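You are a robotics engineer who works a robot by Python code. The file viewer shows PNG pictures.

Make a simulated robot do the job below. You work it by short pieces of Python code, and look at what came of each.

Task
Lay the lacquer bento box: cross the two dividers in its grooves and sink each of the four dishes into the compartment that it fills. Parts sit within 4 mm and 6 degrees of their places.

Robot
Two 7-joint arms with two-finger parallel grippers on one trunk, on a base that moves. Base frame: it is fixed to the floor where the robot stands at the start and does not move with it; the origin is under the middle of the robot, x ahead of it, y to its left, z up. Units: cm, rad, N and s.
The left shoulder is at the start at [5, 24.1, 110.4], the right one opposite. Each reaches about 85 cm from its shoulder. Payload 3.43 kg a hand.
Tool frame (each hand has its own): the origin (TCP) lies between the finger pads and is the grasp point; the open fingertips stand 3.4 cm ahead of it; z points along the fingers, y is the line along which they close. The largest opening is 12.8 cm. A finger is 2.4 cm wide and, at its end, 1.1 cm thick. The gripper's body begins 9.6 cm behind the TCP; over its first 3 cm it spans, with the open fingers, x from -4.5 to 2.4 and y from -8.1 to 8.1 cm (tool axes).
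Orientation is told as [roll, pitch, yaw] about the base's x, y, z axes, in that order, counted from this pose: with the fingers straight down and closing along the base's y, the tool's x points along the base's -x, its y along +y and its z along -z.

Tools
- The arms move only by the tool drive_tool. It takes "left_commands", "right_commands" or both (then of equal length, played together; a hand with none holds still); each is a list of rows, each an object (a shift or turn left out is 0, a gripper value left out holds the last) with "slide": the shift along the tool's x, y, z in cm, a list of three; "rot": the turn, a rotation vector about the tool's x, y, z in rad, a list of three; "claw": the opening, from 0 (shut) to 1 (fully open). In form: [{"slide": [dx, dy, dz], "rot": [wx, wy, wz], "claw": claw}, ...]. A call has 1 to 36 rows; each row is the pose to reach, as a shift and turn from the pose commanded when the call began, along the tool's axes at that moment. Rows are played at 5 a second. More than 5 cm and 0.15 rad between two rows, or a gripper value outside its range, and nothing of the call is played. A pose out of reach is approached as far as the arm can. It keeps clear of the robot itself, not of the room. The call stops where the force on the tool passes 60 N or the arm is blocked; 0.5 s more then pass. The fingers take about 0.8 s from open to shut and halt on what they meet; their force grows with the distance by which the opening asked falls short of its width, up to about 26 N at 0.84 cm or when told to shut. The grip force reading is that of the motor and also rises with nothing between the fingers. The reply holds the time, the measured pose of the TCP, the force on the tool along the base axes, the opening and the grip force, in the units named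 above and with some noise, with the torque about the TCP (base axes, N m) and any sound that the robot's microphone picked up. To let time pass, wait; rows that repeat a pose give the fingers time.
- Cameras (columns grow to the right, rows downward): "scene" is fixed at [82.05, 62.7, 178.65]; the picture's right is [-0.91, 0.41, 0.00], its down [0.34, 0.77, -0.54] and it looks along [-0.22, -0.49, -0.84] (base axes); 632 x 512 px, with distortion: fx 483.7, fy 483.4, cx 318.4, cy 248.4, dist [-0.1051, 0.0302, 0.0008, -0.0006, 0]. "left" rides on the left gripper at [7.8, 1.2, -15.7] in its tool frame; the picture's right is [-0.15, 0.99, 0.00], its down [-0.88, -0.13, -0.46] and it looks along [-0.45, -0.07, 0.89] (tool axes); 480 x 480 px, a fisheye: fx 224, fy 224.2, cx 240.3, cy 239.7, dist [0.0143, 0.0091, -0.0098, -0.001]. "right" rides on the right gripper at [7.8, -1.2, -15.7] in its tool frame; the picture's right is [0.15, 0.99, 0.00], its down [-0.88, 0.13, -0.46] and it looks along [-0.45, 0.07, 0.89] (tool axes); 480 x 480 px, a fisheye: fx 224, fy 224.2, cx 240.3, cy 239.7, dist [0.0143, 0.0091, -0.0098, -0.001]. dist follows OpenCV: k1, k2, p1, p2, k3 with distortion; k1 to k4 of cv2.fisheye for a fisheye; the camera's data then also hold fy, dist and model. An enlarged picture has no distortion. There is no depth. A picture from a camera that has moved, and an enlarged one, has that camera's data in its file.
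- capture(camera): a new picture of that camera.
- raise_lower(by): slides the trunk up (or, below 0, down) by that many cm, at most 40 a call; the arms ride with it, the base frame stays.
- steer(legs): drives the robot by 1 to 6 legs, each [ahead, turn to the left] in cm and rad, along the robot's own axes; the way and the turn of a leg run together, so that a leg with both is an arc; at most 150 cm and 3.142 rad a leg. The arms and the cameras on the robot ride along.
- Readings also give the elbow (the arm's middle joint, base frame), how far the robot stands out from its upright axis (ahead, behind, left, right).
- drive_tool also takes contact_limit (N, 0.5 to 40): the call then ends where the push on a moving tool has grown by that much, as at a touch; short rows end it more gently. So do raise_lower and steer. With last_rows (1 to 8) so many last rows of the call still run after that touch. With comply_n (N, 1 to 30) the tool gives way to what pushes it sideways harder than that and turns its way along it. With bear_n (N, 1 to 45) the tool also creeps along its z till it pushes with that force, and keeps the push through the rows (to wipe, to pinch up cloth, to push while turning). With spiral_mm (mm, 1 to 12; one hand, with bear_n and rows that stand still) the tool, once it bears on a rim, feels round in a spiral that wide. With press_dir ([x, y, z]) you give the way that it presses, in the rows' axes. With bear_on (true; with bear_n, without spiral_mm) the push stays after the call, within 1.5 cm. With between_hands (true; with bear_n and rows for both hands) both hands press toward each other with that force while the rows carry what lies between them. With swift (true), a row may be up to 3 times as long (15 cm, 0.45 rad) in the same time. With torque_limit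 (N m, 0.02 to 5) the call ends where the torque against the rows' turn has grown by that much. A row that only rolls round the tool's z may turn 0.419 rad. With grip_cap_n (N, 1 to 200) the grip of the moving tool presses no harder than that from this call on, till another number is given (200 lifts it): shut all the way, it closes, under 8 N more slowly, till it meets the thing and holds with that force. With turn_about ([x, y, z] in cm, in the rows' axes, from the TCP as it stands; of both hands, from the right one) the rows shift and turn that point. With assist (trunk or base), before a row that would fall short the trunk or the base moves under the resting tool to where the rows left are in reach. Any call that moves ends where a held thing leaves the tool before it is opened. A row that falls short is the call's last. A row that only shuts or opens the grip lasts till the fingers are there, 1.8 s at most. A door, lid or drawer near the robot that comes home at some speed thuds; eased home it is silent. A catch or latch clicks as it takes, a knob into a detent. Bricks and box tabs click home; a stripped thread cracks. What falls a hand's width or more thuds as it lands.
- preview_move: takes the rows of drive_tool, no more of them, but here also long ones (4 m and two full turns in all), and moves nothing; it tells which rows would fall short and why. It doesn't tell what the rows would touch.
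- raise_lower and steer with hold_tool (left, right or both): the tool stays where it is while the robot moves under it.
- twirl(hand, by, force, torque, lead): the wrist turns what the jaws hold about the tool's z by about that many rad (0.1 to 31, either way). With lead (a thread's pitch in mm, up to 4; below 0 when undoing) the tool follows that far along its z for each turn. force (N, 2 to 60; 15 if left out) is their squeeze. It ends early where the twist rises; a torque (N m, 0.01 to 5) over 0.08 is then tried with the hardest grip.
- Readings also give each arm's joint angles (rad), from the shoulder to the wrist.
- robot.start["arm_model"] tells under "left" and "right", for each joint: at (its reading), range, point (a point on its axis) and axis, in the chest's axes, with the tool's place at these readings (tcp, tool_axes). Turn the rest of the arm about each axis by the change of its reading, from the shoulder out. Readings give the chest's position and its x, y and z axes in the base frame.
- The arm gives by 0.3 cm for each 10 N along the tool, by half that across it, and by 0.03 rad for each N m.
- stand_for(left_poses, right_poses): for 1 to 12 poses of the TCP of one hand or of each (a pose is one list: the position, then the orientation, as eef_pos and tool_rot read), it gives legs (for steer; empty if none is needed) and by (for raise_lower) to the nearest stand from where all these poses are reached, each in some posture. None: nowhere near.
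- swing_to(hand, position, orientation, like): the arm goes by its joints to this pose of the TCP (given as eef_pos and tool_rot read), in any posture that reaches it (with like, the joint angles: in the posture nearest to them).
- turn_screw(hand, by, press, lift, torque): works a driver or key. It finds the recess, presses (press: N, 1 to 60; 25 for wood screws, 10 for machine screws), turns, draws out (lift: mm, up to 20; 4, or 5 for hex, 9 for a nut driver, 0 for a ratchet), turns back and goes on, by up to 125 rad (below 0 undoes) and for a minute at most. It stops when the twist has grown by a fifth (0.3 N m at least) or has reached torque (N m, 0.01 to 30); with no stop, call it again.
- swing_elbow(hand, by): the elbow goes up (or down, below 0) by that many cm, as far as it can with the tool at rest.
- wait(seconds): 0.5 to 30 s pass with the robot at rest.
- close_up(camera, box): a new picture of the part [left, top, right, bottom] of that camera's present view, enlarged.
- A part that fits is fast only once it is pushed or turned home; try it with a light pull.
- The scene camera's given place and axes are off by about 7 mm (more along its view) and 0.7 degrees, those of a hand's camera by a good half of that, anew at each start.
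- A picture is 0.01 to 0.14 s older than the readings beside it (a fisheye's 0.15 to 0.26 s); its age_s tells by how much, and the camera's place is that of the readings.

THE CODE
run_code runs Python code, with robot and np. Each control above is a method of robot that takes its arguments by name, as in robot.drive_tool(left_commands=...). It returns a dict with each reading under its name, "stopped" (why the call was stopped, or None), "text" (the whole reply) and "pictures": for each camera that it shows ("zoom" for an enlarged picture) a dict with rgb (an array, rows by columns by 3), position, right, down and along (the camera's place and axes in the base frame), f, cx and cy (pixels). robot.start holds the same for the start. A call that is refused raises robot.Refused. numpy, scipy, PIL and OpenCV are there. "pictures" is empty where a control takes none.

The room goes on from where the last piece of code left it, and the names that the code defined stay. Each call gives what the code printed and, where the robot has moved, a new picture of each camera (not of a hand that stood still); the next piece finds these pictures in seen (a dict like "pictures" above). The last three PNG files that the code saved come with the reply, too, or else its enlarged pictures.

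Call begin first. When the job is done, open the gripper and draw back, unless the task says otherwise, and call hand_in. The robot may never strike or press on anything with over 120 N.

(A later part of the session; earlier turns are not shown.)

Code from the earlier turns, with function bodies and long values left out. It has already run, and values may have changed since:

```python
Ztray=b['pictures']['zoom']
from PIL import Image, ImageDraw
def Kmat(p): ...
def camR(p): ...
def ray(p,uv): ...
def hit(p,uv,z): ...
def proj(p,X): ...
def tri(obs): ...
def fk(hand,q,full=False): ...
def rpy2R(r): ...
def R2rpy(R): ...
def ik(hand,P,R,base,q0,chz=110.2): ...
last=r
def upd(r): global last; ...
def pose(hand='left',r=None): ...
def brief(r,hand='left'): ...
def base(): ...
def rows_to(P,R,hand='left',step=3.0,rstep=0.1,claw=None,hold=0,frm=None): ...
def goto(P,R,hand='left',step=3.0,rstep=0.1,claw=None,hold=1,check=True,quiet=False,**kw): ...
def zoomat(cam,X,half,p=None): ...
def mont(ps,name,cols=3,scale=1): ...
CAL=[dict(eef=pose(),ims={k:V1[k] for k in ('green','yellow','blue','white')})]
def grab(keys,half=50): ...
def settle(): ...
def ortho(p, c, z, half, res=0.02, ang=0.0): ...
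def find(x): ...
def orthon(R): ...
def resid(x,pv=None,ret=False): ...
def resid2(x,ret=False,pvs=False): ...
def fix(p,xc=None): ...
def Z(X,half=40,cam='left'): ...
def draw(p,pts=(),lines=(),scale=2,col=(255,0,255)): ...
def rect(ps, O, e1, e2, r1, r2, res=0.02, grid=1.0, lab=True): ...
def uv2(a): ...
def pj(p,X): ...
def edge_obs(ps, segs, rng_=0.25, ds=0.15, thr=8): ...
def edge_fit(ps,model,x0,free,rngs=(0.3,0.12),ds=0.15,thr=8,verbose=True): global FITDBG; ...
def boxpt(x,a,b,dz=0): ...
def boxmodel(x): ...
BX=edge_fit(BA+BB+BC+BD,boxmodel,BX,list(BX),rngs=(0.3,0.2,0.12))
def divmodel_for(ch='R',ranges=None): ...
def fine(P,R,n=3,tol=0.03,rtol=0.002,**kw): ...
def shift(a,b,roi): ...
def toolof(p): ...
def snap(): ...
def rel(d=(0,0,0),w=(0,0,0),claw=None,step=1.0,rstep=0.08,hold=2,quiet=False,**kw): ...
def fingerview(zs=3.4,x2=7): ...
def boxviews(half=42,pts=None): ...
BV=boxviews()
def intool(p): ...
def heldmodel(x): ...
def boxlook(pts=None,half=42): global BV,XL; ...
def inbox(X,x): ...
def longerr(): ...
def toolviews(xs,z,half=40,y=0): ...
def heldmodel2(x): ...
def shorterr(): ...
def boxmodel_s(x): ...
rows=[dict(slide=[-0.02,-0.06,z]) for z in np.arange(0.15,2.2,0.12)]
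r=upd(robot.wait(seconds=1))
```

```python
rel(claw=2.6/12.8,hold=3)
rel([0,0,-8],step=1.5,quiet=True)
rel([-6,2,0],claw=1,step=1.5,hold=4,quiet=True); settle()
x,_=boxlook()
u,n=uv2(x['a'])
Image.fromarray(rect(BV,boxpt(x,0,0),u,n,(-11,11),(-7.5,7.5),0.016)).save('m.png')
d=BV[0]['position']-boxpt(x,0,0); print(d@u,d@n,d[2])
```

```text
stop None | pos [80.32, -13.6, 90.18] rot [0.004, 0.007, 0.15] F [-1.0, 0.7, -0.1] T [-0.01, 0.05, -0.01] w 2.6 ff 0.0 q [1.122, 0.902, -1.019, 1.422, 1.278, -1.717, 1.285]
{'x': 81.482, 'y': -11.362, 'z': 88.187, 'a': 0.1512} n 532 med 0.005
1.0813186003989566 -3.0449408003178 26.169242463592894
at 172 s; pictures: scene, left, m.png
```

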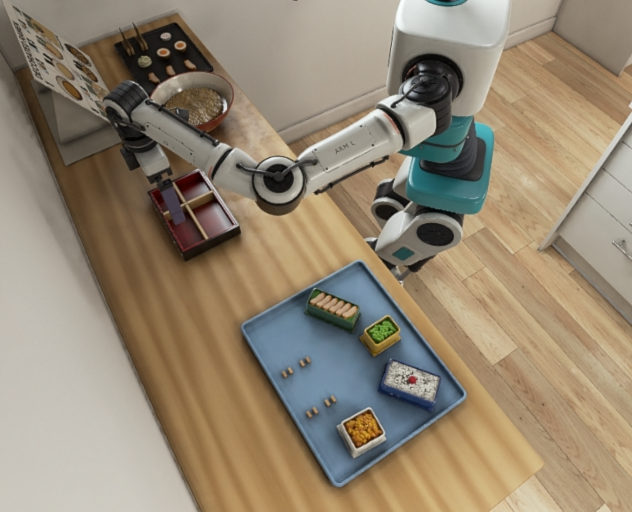

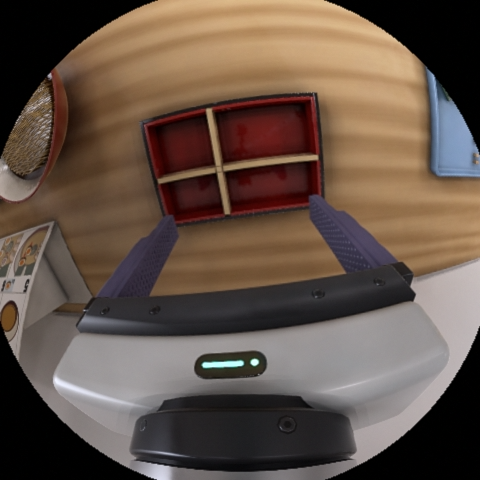

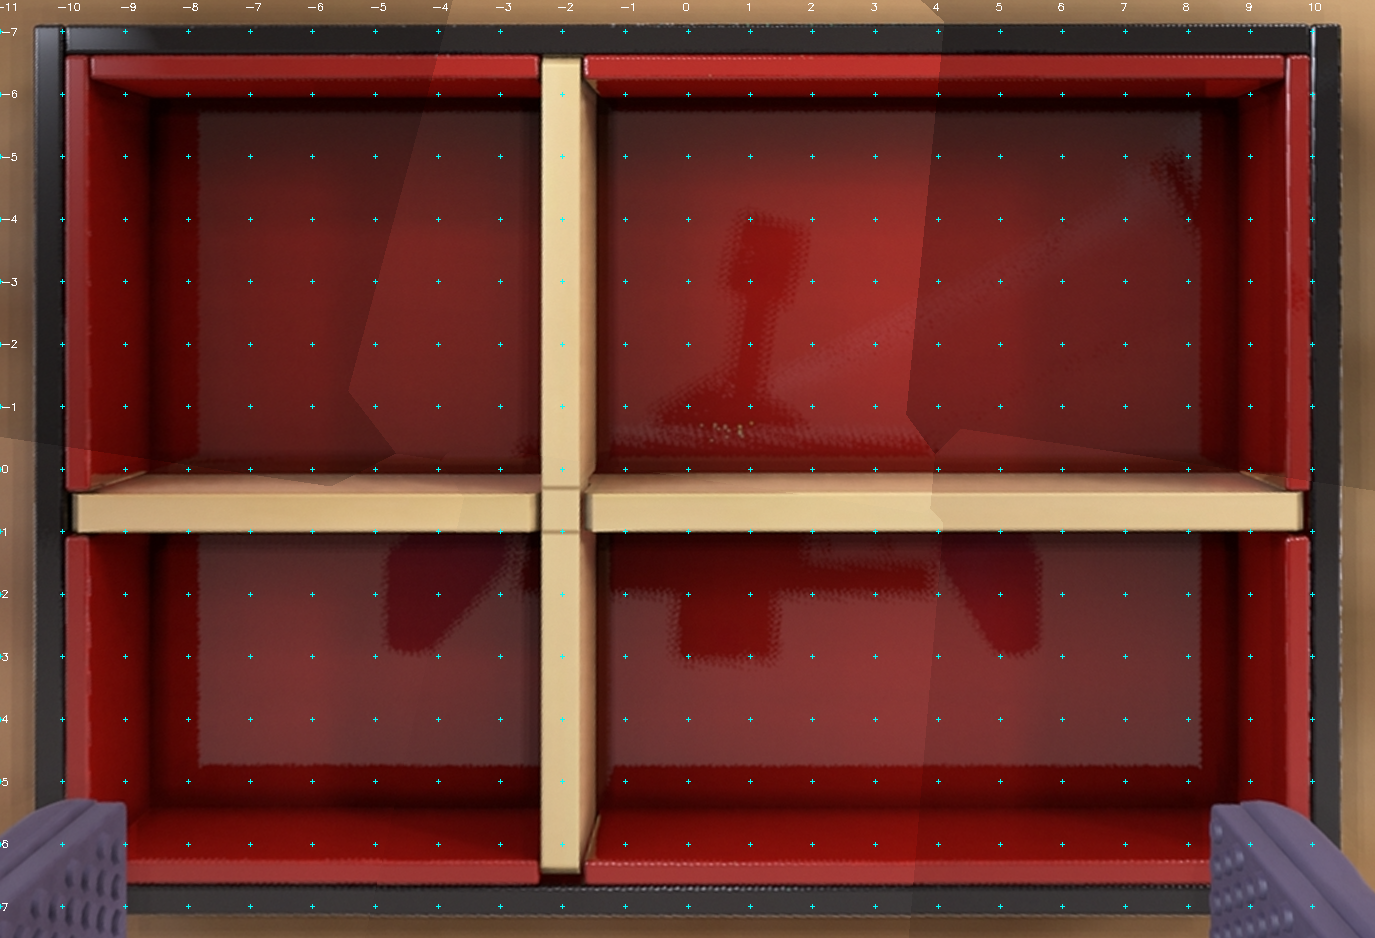

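```python
COMP=dict(blue=((-1.73,9.57),(-6.24,0.38)),green=((-1.73,9.57),(0.99,6.25)),white=((-9.56,-2.33),(-6.24,0.38)),yellow=((-9.56,-2.33),(0.99,6.25)))
G=dict(blue=(55.1,44.8,0.87),yellow=(56.0,33.7,0.0),white=(66.4,48.5,0.0))
rows=[]
for k in ('blue','yellow','white'):
    c=G[k]; u,n=uv2(c[2])
    for z in (90.6,):
        rows.append(np.hstack([rect(fix(CAL[i]['ims'][k]),(c[0],c[1],z),u,n,(-6.5,6.5),(-5,5),0.035) for i in (1,3,5,9)]))
Image.fromarray(np.vstack(rows)).save('m.png')
mont([CAL[1]['ims']['white'],CAL[7]['ims']['yellow'],CAL[6]['ims']['white'],CAL[5]['ims']['yellow']],'n.png',cols=2,scale=1.4)
```

```text
at 172 s; pictures: m.png, n.png
```

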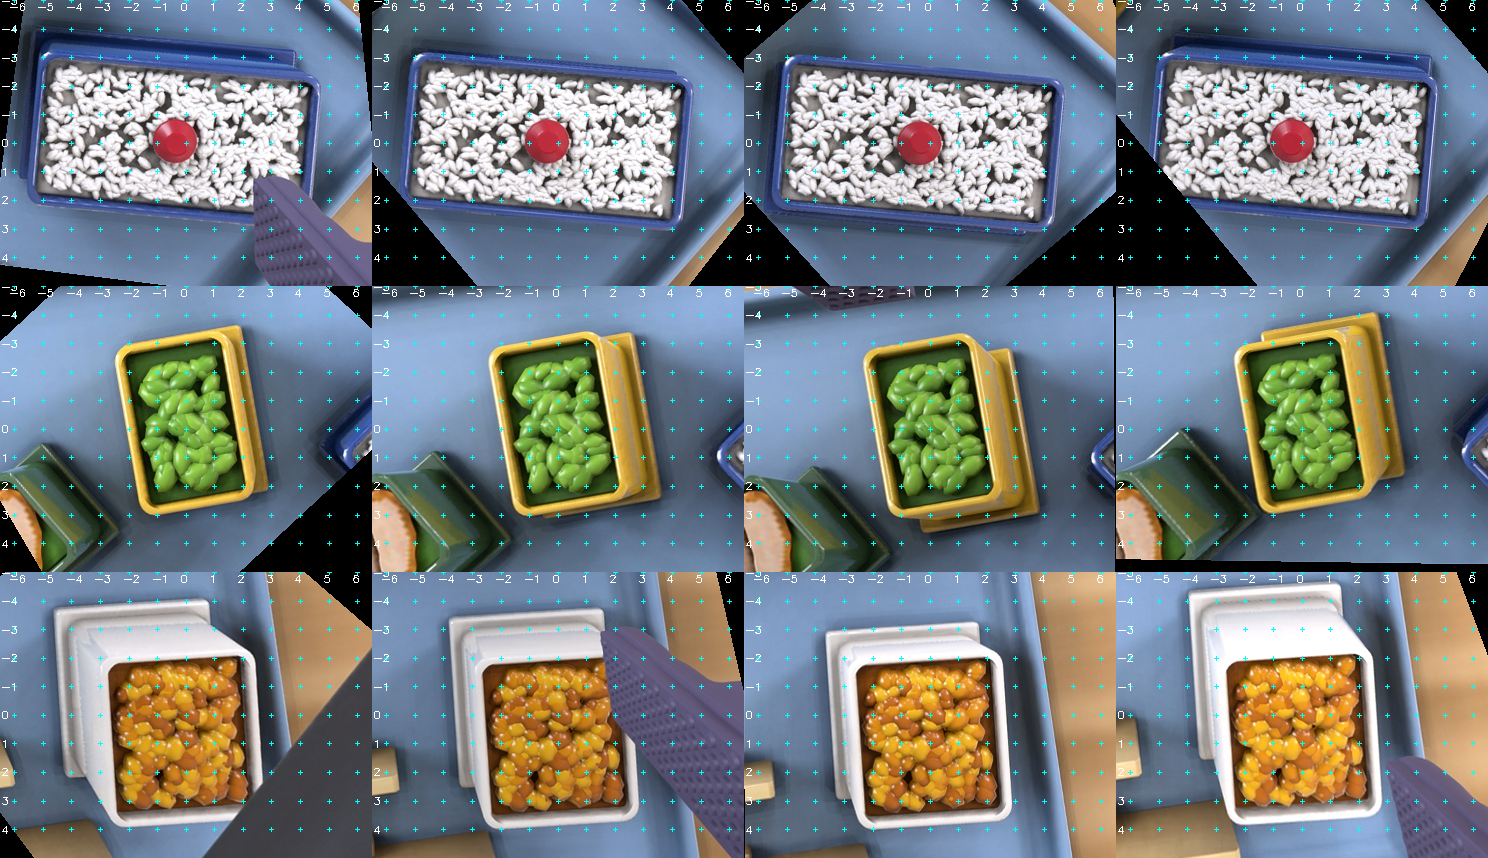

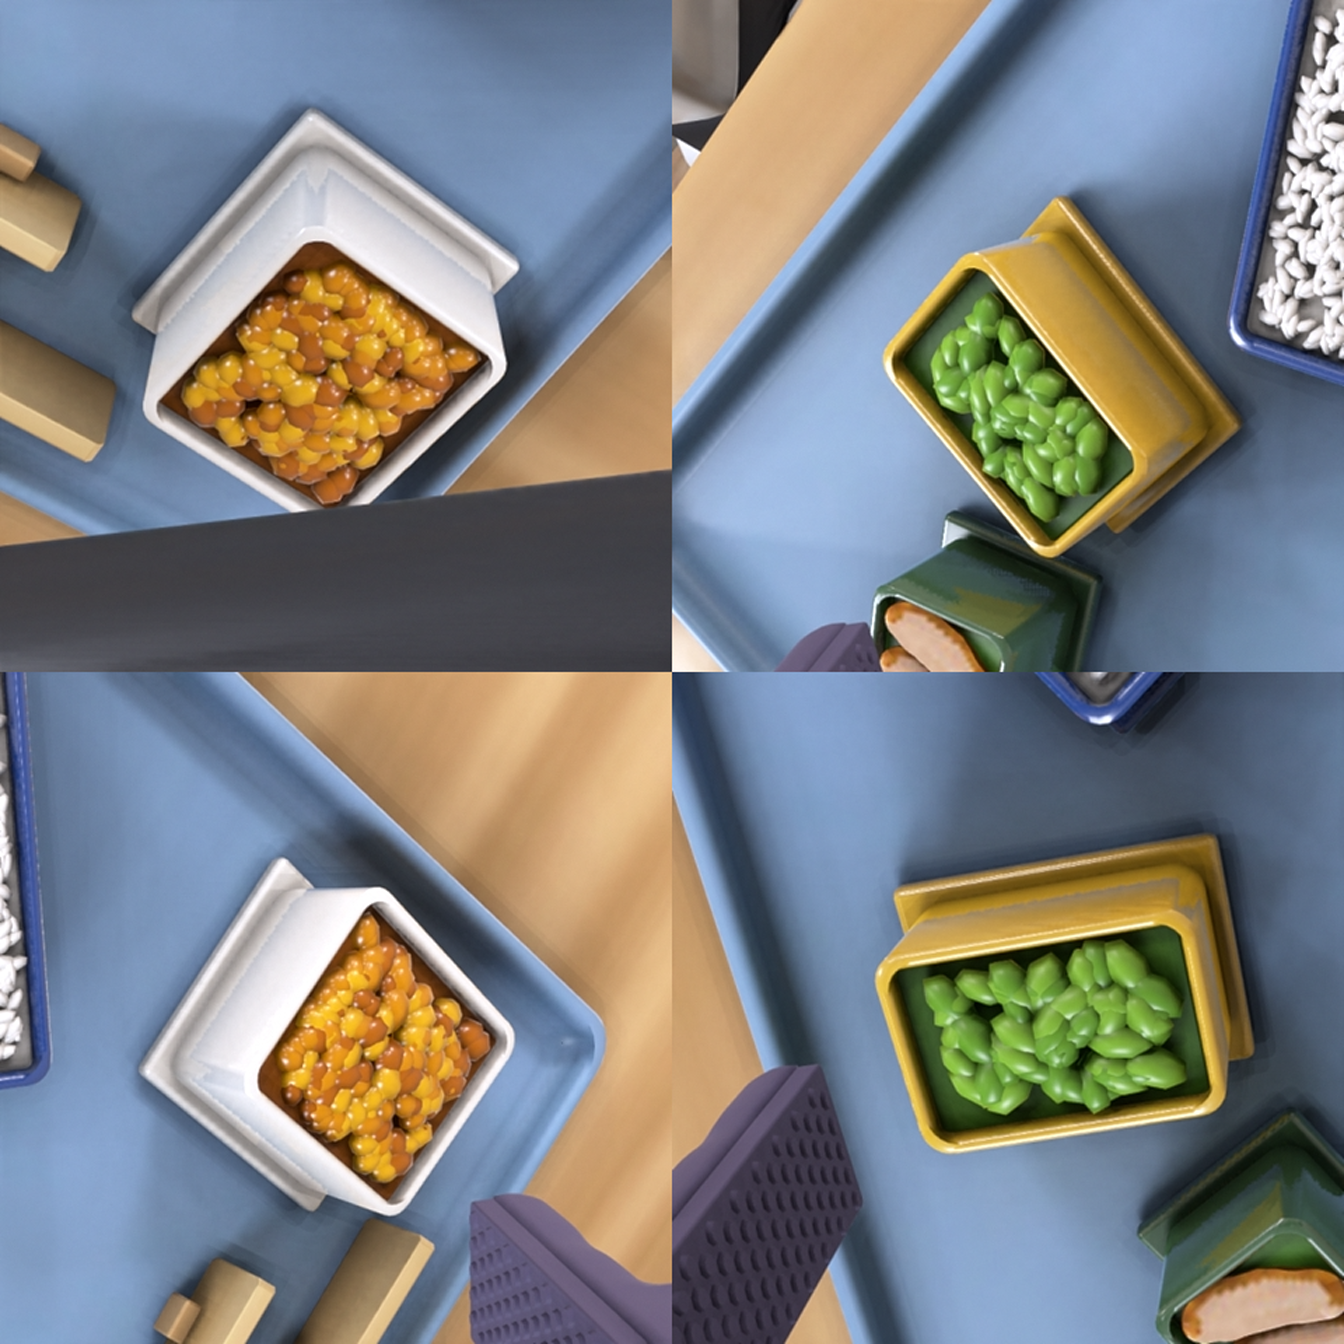

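```python
_edge_obs0=edge_obs
def edge_obs(ps,segs,rng_=0.25,ds=0.15,thr=8):
    obs=[]
    for pi,p in enumerate(ps):
        idx=[i for i,s in enumerate(segs) if len(s)==5 or s[5](p['position'])]
        for o in _edge_obs0([p],[segs[i][:5] for i in idx],rng_,ds,thr): obs.append((pi,idx[o[1]])+o[2:])
    return obs
DCH=dict(yellow=('yel',-1),white=('yel',-1),green=('yel',-1),blue=('G',1))
def dishmodel_for(k,rim=True,foot=True):
    ch,sg=DCH[k]
    def m(x):
        e1=np.array([np.cos(x['a']),np.sin(x['a']),0]);e2=np.array([-np.sin(x['a']),np.cos(x['a']),0]);c=np.array([x['x'],x['y'],0]);zz=np.array([0,0,1.])
        S=[]
        for (o,t,ho,ht,fo,ft) in ((e1,e2,x['L']/2,x['W']/2,x['FL']/2,x['FW']/2),(e2,e1,x['W']/2,x['L']/2,x['FW']/2,x['FL']/2)):
            for s in (-1,1):
                oo=s*o
                if rim: S.append((c+oo*ho-t*(ht-.7)+zz*x['z'],c+oo*ho+t*(ht-.7)+zz*x['z'],oo,ch,sg,lambda C,oo=oo,ho=ho:(C-c)@oo<ho-3.5))
                if foot: S.append((c+oo*fo-t*(ft-.5)+zz*x['zf'],c+oo*fo+t*(ft-.5)+zz*x['zf'],oo,ch,sg,lambda C,oo=oo,fo=fo:(C-c)@oo>fo+0.5))
        return S
    return m
def cen(k,du,dn):
    u,n=uv2(G[k][2]); return np.array([G[k][0],G[k][1],0])+du*u+dn*n
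D0={}
c=cen('blue',-0.4,-0.15); D0['blue']=dict(x=c[0],y=c[1],a=0.87-0.08+np.pi/2,L=10.0,W=5.3)
c=cen('yellow',0.0,-0.2); D0['yellow']=dict(x=c[0],y=c[1],a=0.16,L=6.0,W=4.0)
c=cen('white',0.0,0.87); D0['white']=dict(x=c[0],y=c[1],a=0.06,L=6.0,W=5.35)
DISH={}
for k in D0:
    x=D0[k]; x.update(z=90.55,zf=85.9,FL=x['L']+0.95,FW=x['W']+0.95)
    ps=[fix(c['ims'][k]) for c in CAL[1:]]
    DISH[k]=edge_fit(ps,dishmodel_for(k),x,['x','y','a','L','W','z','zf','FL','FW'],rngs=(0.35,0.2,0.15),thr=5)
def dishlines(x):
    e1=np.array([np.cos(x['a']),np.sin(x['a']),0]);e2=np.array([-np.sin(x['a']),np.cos(x['a']),0])
    return [[np.array([x['x'],x['y'],z])+e1*a*L/2+e2*b*W/2 for a,b in ((1,1),(1,-1),(-1,-1),(-1,1),(1,1))] for L,W,z in ((x['L'],x['W'],x['z']),(x['FL'],x['FW'],x['zf']))]
mont([draw(fix(CAL[i]['ims'][k]),lines=dishlines(DISH[k]),scale=1,col=(255,0,0)) for i in (1,5) for k in D0],'m.png')
```

```text
{'x': 55.361, 'y': 44.639, 'a': 2.3504, 'L': 9.725, 'W': 4.734, 'z': 90.287, 'zf': 86.771, 'FL': 10.713, 'FW': 6.195} n 873 med 0.015
{'x': 66.252, 'y': -26.938, 'a': 0.171, 'L': 6.171, 'W': -118.721, 'z': 90.075, 'zf': 85.991, 'FL': 6.843, 'FW': 127.708} n 800 med 0.023
{'x': 8820.418, 'y': 665.001, 'a': 0.0627, 'L': -17542.798, 'W': -127.198, 'z': 90.152, 'zf': 86.081, 'FL': 17555.866, 'FW': 139.123} n 748 med 0.014
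at 172 s; pictures: m.png
```

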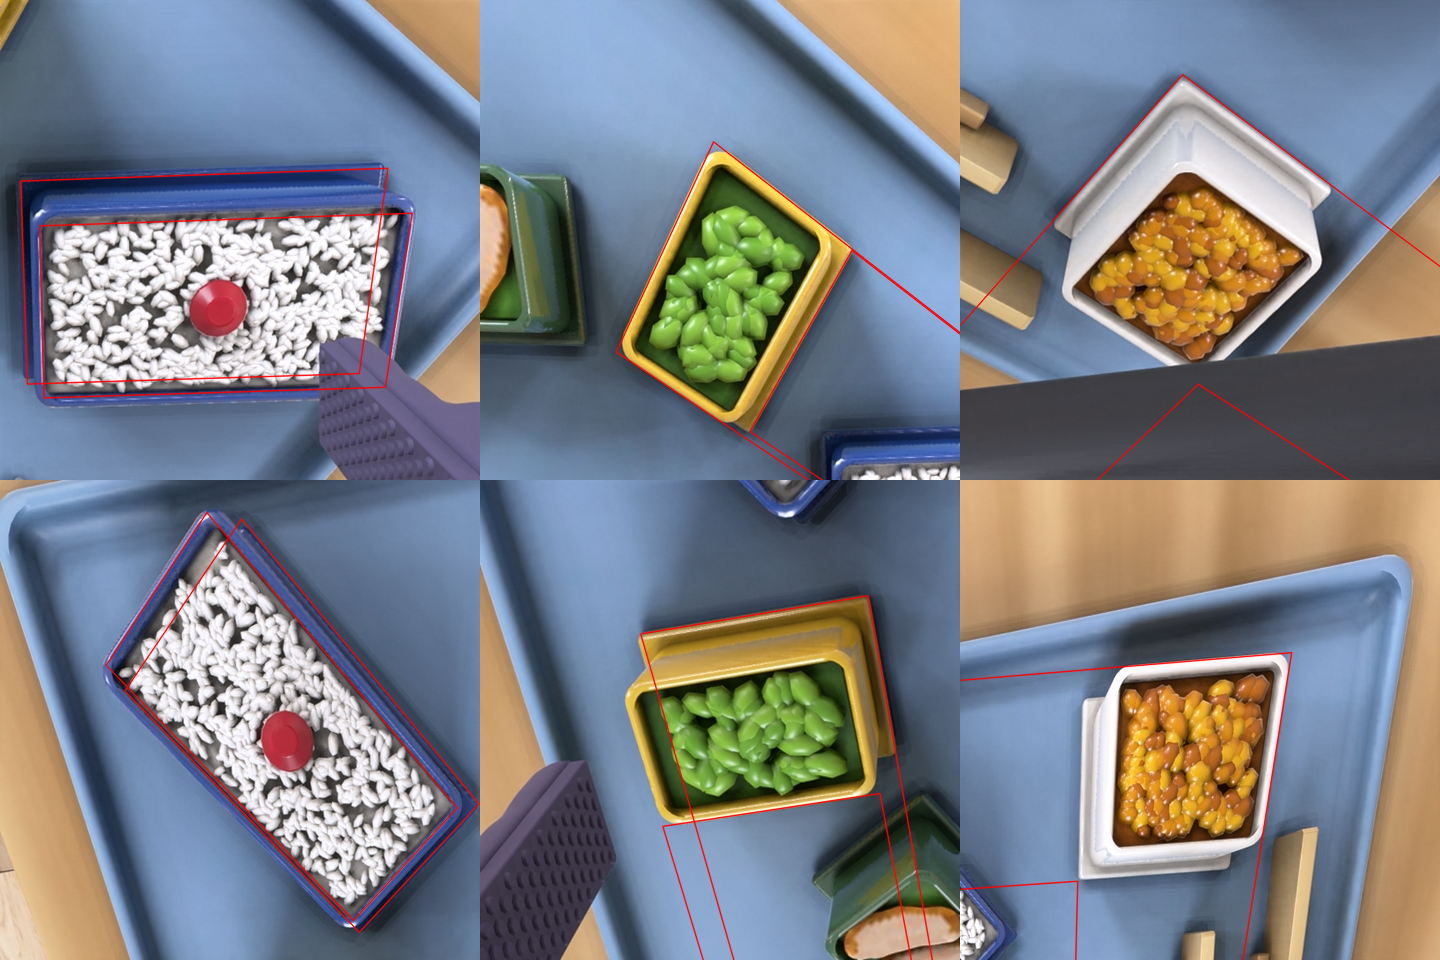

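```python
ps=[fix(CAL[i]['ims']['yellow']) for i in (5,7)]
a=hit(ps[0],np.array([(897-672,890-672),(1215-672,836-672),(1251-672,1056-672)])/1.4,86.0); print(np.linalg.norm(np.diff(a,axis=0),axis=1))
a=hit(ps[1],np.array([(1060-672,198),(1240-672,428),(1118-672,531)])/1.4,86.0); print(np.linalg.norm(np.diff(a,axis=0),axis=1))
a=hit(fix(CAL[1]['ims']['white']),np.array([(519,264),(310,108),(133,317)])/1.4,86.0); print(np.linalg.norm(np.diff(a,axis=0),axis=1))
goto((76,8,101),0.17,quiet=True)
r=upd(robot.steer(legs=[[0,0.33]])); print(r['robot x, y, heading'])
yc=np.array([D0['yellow']['x'],D0['yellow']['y'],0])
goto(yc+[0,0,100],0.17,claw=7/12.8)
goto(yc+[0,0,95.2],0.17,step=1.5,quiet=True); settle(); brief(last)
HV,(P,R)=toolviews((-1,3),5); zz=P[2]-90.2; print(zz)
Image.fromarray(rect(HV,(0,0,zz),(1,0,0),(0,-1,0),(-5,6),(-4,4),0.01,grid=0.5)).save('m.png')
```

```text
[6.844 4.898]
[6.897 4.776]
[6.34  6.958]
[17.18, -8.24, -0.378]
PV: every row is in reach
stop None | pos [55.92, 33.8, 100.04] rot [-0.005, -0.001, 0.168] F [-0.3, 0.4, -0.1] T [-0.01, -0.04, 0.01] w 7.03 ff 0.1 q [1.161, 2.173, -1.168, 2.119, 1.799, -1.501, 0.532]
stop None | pos [55.77, 33.77, 95.32] rot [0.003, -0.001, 0.169] F [0.8, 0.2, -0.3] T [-0.04, 0.01, 0.01] w 7.03 ff 0.1 q [1.129, 2.155, -1.311, 2.145, 1.709, -1.347, 0.553]
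4.956494249601036
at 179 s; pictures: scene, right, left, m.png
```

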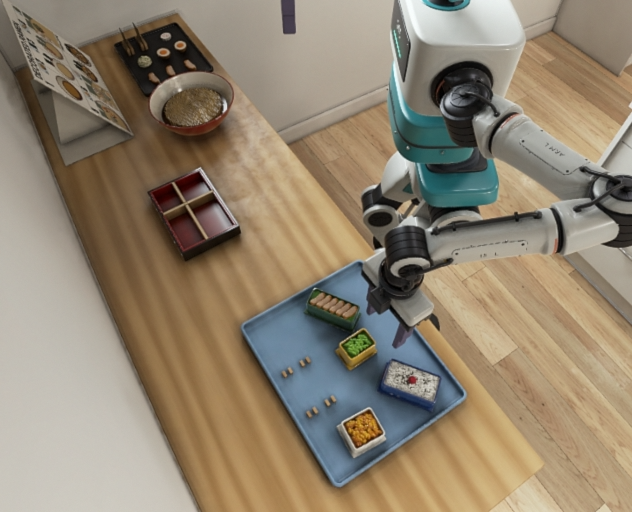

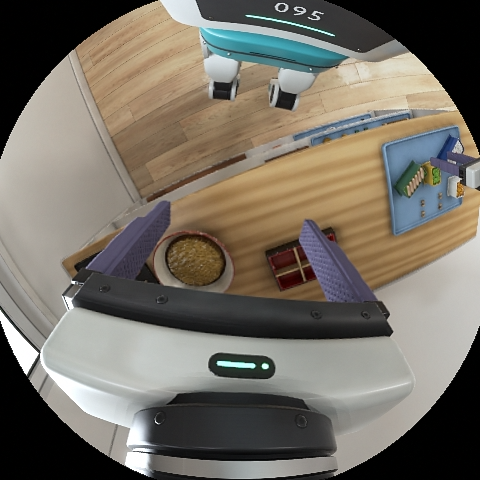

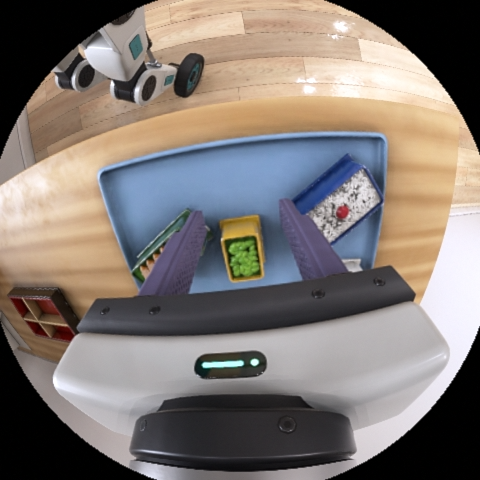

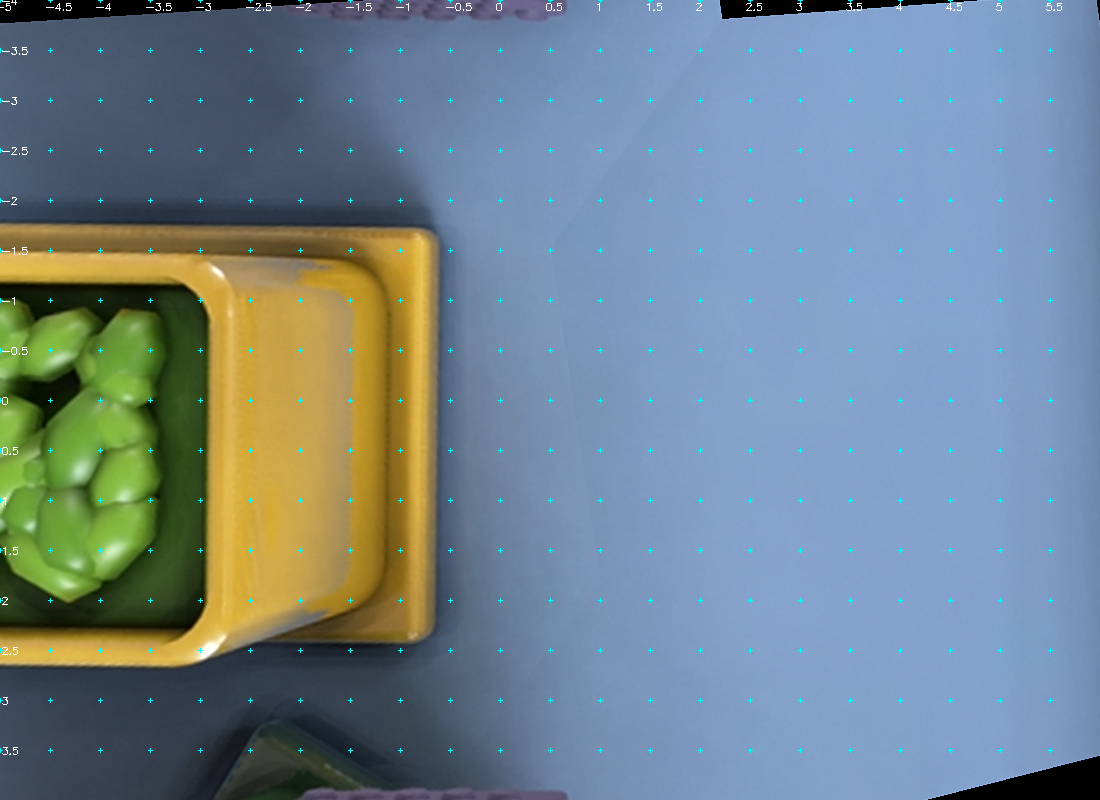

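```python
rel((0,0,-3),step=1.5,quiet=True)
rel((-9,-0.6,0),step=2,claw=1,hold=3,quiet=True); r=upd(robot.wait(seconds=1.5)); brief(r)
p=snap()
TV=[fix(zoomat('left',X,50,p)) for X in [(61.5,34,89),(61.5,24.5,89),(55.2,44.7,89),(67,48.5,89)]]
Image.fromarray(rect(TV,(0,0,90.2),(0,1,0),(1,0,0),(17,54),(48,73),0.026,grid=2)).save('m.png')
z=robot.close_up(camera='scene',box=[230,250,480,495])['pictures']['zoom']
mont([Ztray,z],'n.png',cols=2)
```

```text
stop None | pos [64.61, 34.55, 98.02] rot [0.001, 0.001, 0.169] F [0.2, -0.4, -0.5] T [-0.01, 0.0, -0.02] w 12.8 ff 0.2 q [1.098, 1.876, -1.119, 1.82, 1.702, -1.534, 0.522]
at 183 s; pictures: scene, left, m.png, n.png
```

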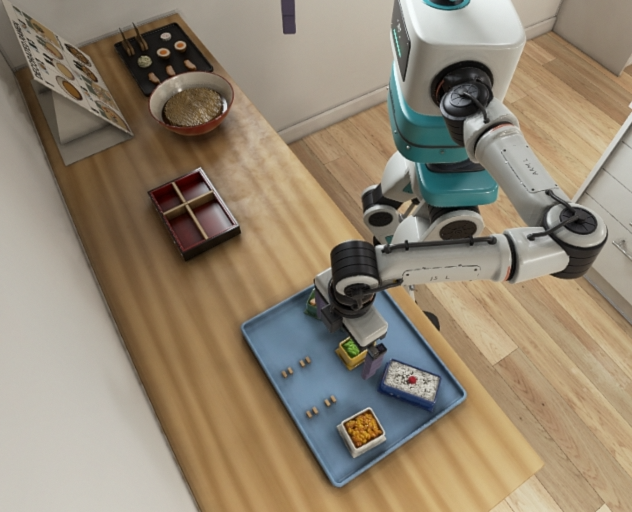

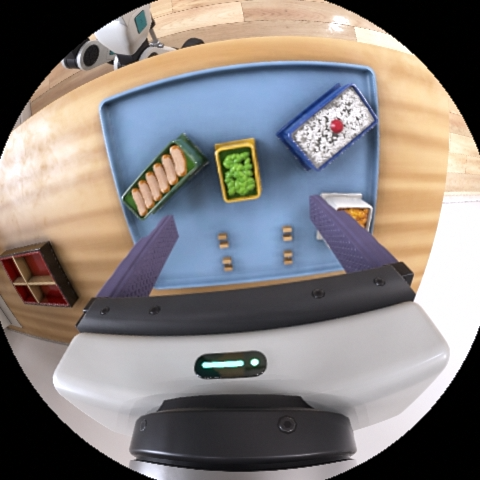

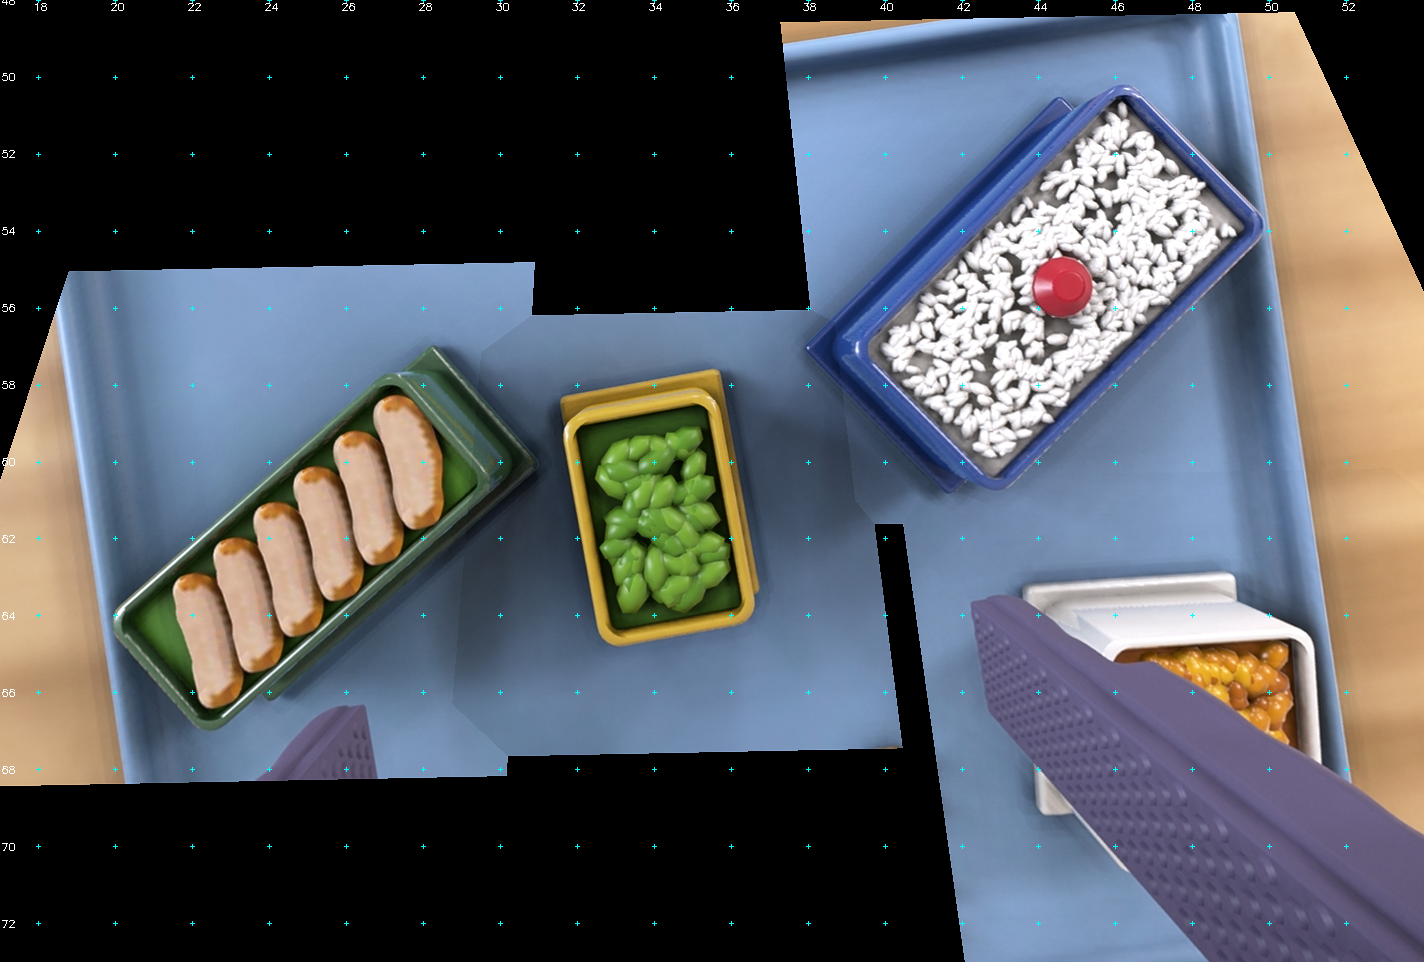

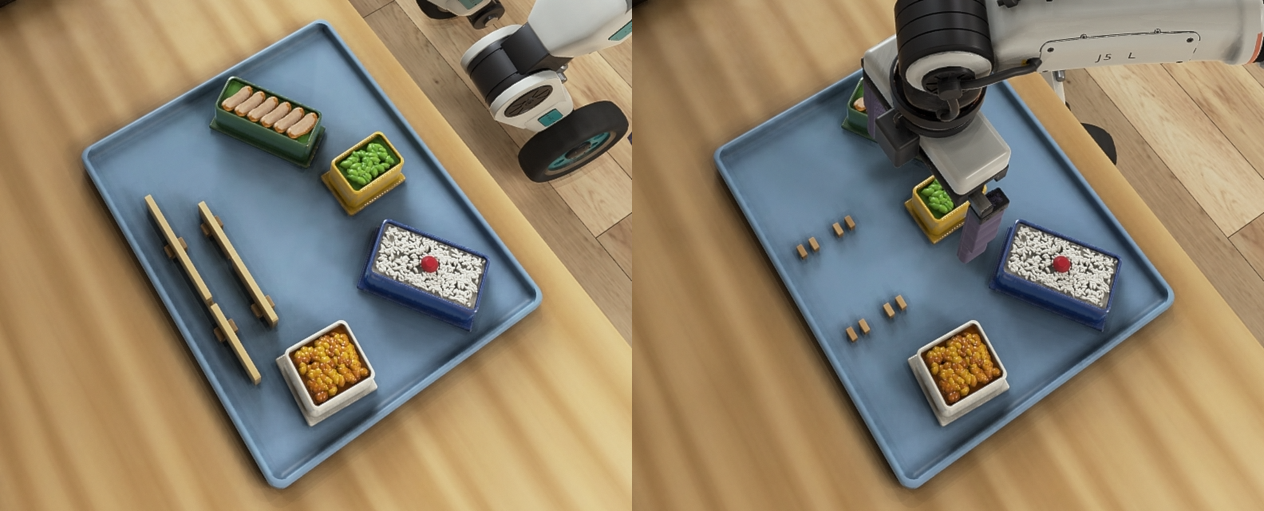

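```python
goto((61.5,34.1,97.5),0.155,claw=5.8/12.8,quiet=True,hold=4)
goto((61.5,34.1,95.0),0.155,step=1.0,quiet=True); settle(); brief(last)
def dishlook(xs=(-1.5,2.5),half=42,r1=(-5,6),r2=(-4,4),res=0.01,zrim=90.2,zz=None):
    global HV
    p=snap();P,R=toolof(p); zz=P[2]-zrim if zz is None else zz
    HV=[intool(fix(zoomat('left',P+R@[x,0,zz+1],half,p))) for x in xs]
    print('rim depth',zz,'tilt',R[:,2])
    Image.fromarray(rect(HV,(0,0,zz),(1,0,0),(0,-1,0),r1,r2,res,grid=0.5)).save('m.png')
    return zz
zz=dishlook()
```

```text
stop None | pos [61.54, 34.04, 94.99] rot [-0.004, 0.002, 0.151] F [0.4, -0.7, -0.6] T [0.0, 0.04, -0.01] w 5.81 ff 0.2 q [1.077, 1.969, -1.236, 1.943, 1.703, -1.388, 0.524]
rim depth 4.7686536826374635 tilt [-0.001 -0.006 -1.   ]
at 186 s; pictures: scene, left, m.png
```

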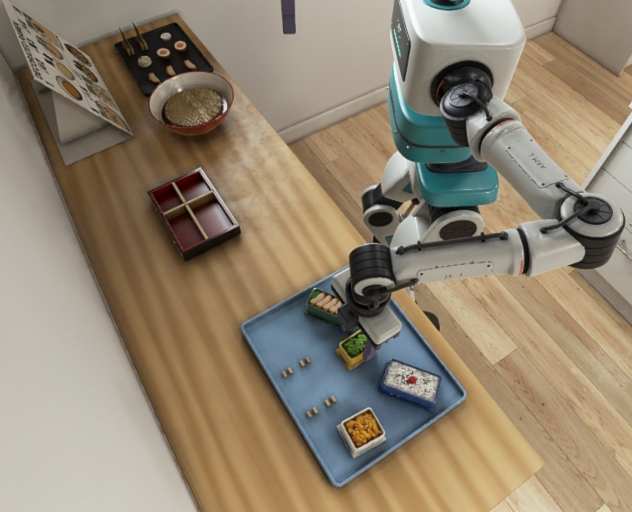

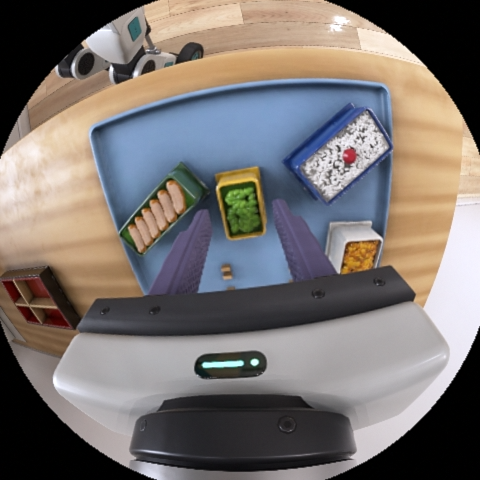

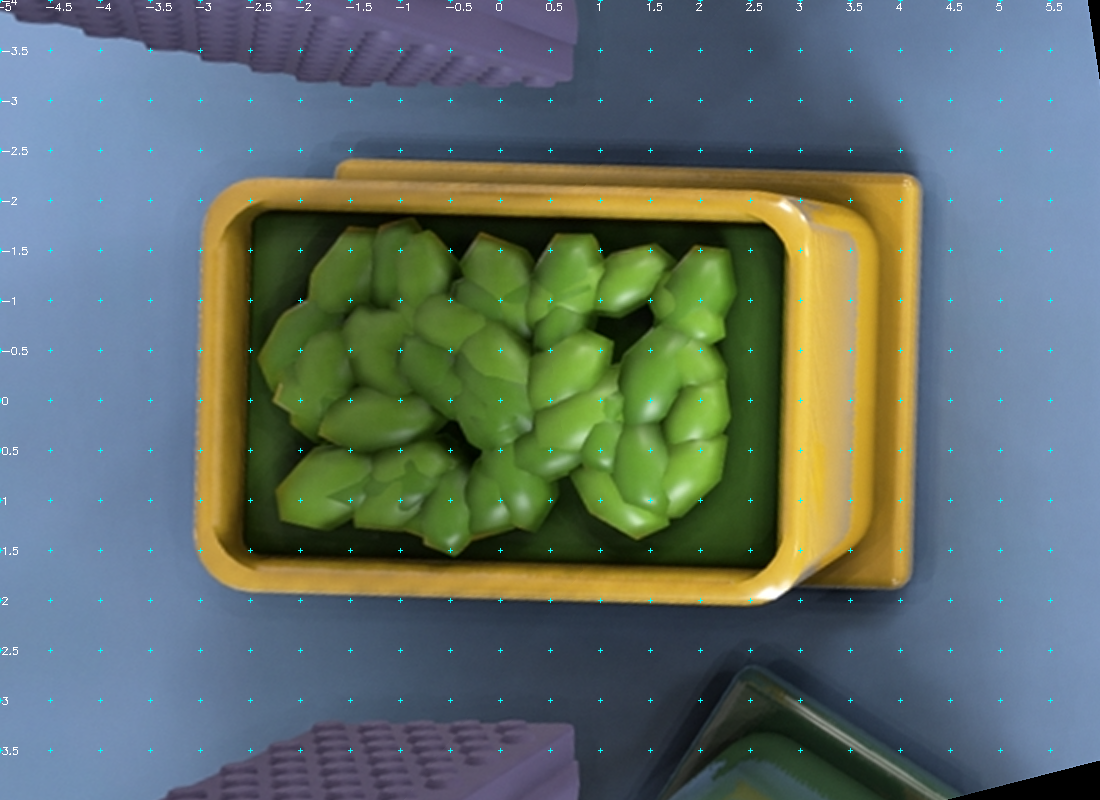

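```python
rel((0.03,0.04,0),(0,0,-0.027),quiet=True)
rel((0,0,2.75),step=0.55,contact_limit=4); settle()
zz=dishlook()
```

```text
stop None | pos [61.53, 34.14, 92.32] rot [-0.003, 0.002, 0.178] F [0.0, 0.2, 0.2] T [0.02, 0.0, 0.0] w 5.81 ff 0.1 q [1.049, 1.951, -1.297, 1.939, 1.676, -1.304, 0.557]
rim depth 1.924007079539166 tilt [-0.002 -0.004 -1.   ]
at 189 s; pictures: scene, left, m.png
```

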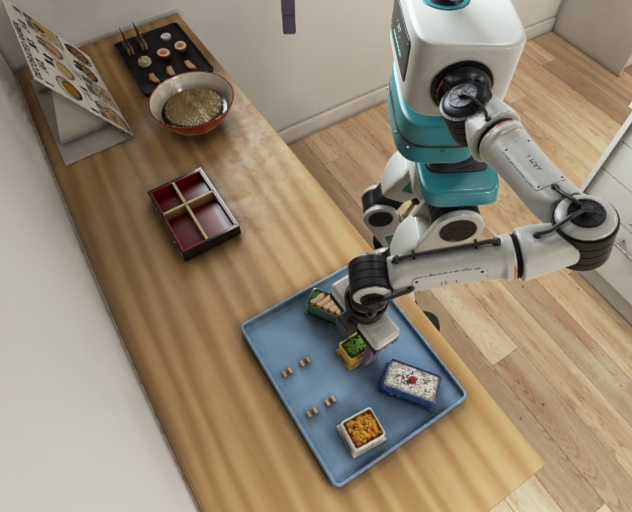

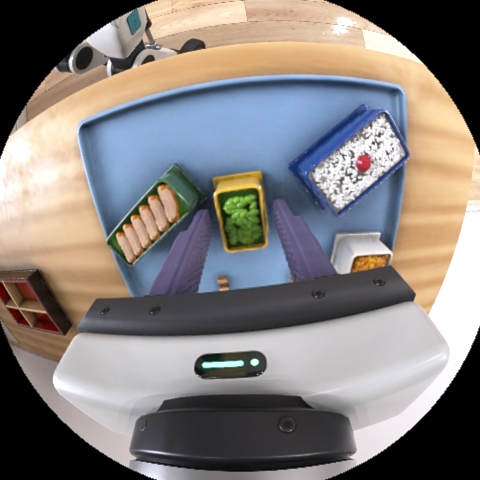

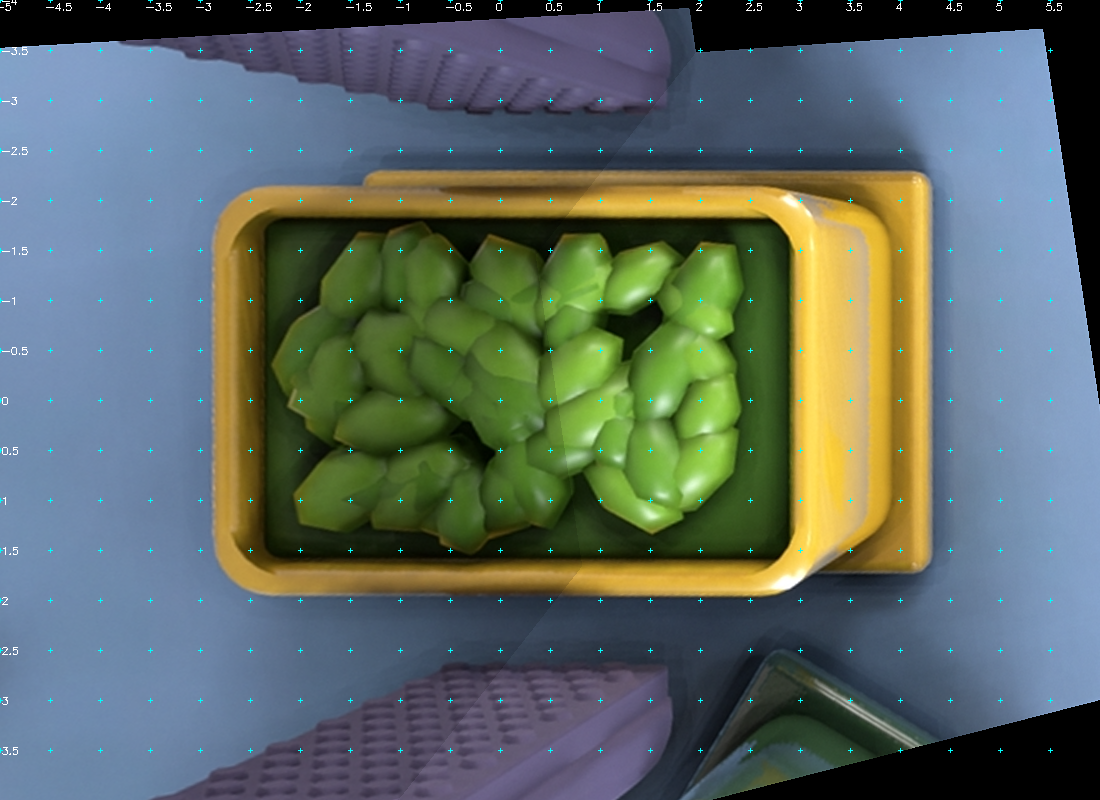

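```python
rel(claw=4.5/12.8,hold=2,quiet=True,grip_cap_n=18)
rel(claw=0,hold=6)
rel((0,0,-2),step=0.4,contact_limit=10)
r=upd(robot.wait(seconds=1.5)); brief(r); print(r.get('left_mean force'))
zz=dishlook(zz=2.05)
```

```text
stop None | pos [61.54, 34.15, 92.33] rot [-0.005, 0.002, 0.178] F [0.2, 1.0, -0.9] T [0.0, 0.0, -0.01] w 4.13 ff 15.7 q [1.049, 1.951, -1.297, 1.937, 1.677, -1.304, 0.555]
stop None | pos [61.69, 34.1, 94.3] rot [-0.003, 0.002, 0.178] F [0.5, -0.1, -1.3] T [0.04, -0.01, 0.02] w 4.13 ff 16.0 q [1.063, 1.969, -1.232, 1.941, 1.705, -1.377, 0.55]
stop None | pos [61.69, 34.1, 94.28] rot [-0.003, 0.002, 0.178] F [-0.1, 0.1, -1.2] T [-0.01, 0.02, -0.01] w 4.13 ff 15.7 q [1.061, 1.969, -1.232, 1.941, 1.705, -1.375, 0.55]
[0.06, -0.13, -1.24]
rim depth 2.05 tilt [ 0.    -0.004 -1.   ]
at 195 s; pictures: scene, left, m.png
```

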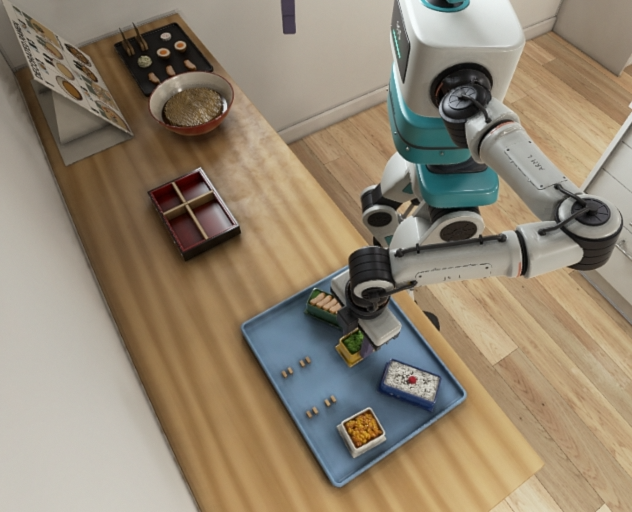

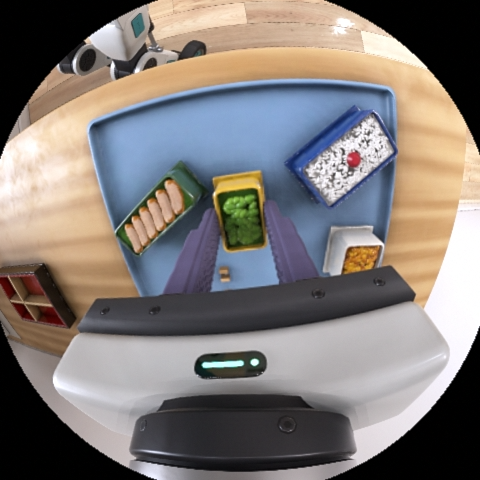

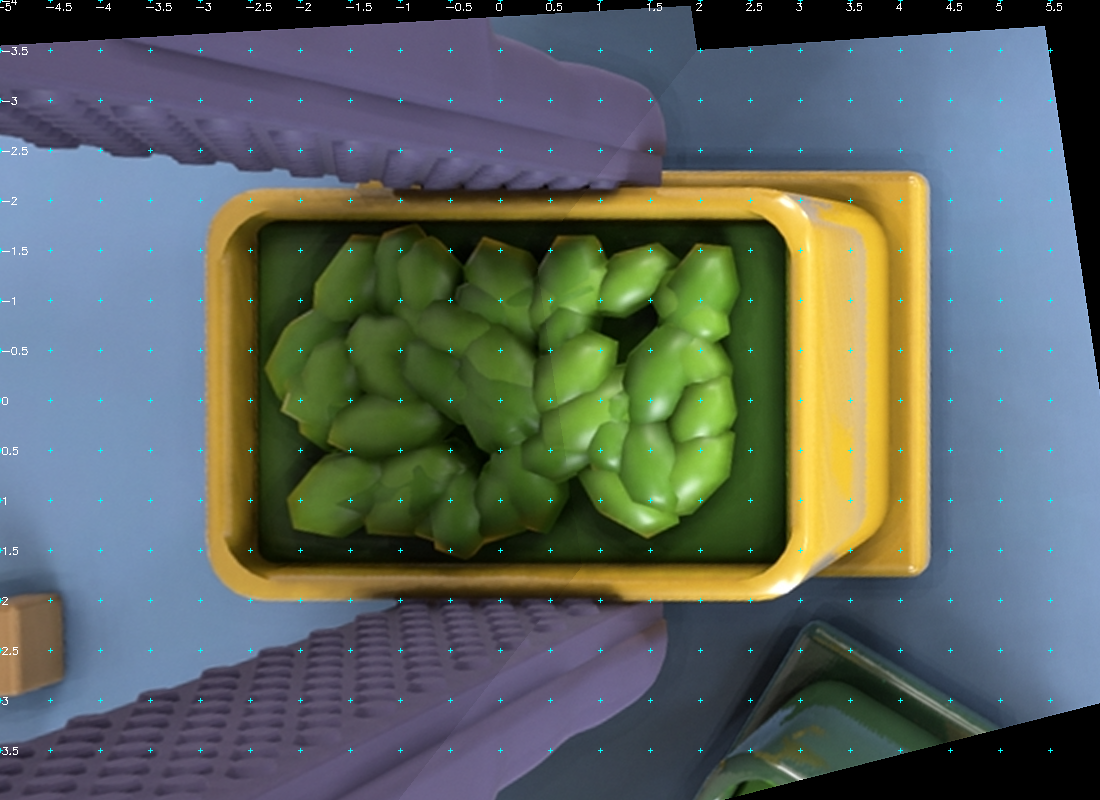

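```python
def carry(k,yaw,held):
    (u0,u1),(n0,n1)=COMP[k]
    P,R=pose(); rel((0,0,-(101-P[2])),step=1.5,quiet=True,hold=0)
    goto((70,26,101),yaw+0.33,step=2,rstep=0.07,quiet=True)
    b,_=base(); r=upd(robot.steer(legs=[[0,float(-0.71-b[2])]])); print(r['stopped'],r['robot x, y, heading'],r['left_gripper_width'])
    Rt=rpy2R([0,0,yaw]); tgt=boxpt(BX,(u0+u1)/2,(n0+n1)/2)-Rt@[held['x'],held['y'],0]
    goto(np.r_[tgt[:2],101],yaw,step=2,rstep=0.07,quiet=True)
    goto(np.r_[tgt[:2],BX['z']+held['d']+2.6],yaw,step=1,quiet=True); settle(); brief(last)
def disherr(k,held,pts=None):
    (u0,u1),(n0,n1)=COMP[k]
    x,(P,R)=boxlook(pts)
    c=P+R@[held['x'],held['y'],held['d']]; e=inbox(c,x)-[(u0+u1)/2,(n0+n1)/2,0]
    ax=R@[1,held['a'],0]; ea=(np.arctan2(ax[1],ax[0])-x['a']+np.pi/4)%(np.pi/2)-np.pi/4
    u,n=uv2(x['a']); d=R.T@(-e[0]*u-e[1]*n); w=R.T@np.array([0,0,-ea])
    print('err u,n,dz',e,'yaw',round(ea,4),'tilt',R[:,2],'-> d',d,'w',w)
    return e,d,w
HELD=dict(x=0.05,y=0.075,a=0.0,d=6.4)
carry('yellow',BX['a']-np.pi/2,HELD)
e,d,w=disherr('yellow',HELD)
mont(BV,'m.png')
```

```text
None [17.11, -7.84, -0.712] 4.13
stop None | pos [86.01, -16.97, 97.09] rot [-0.005, 0.002, -1.415] F [0.7, -0.9, -1.7] T [0.0, -0.02, 0.0] w 4.13 ff 16.0 q [1.401, 0.714, -1.098, 1.014, 1.269, -1.81, -0.471]
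{'x': 81.512, 'y': -11.564, 'z': 88.029, 'a': 0.1515} n 444 med 0.005
err u,n,dz [-0.152 -0.098  2.423] yaw 0.0038 tilt [-0.006  0.002 -1.   ] -> d [ 0.152  0.098 -0.   ] w [-0.     0.     0.004]
at 208 s; pictures: scene, right, left, m.png
```

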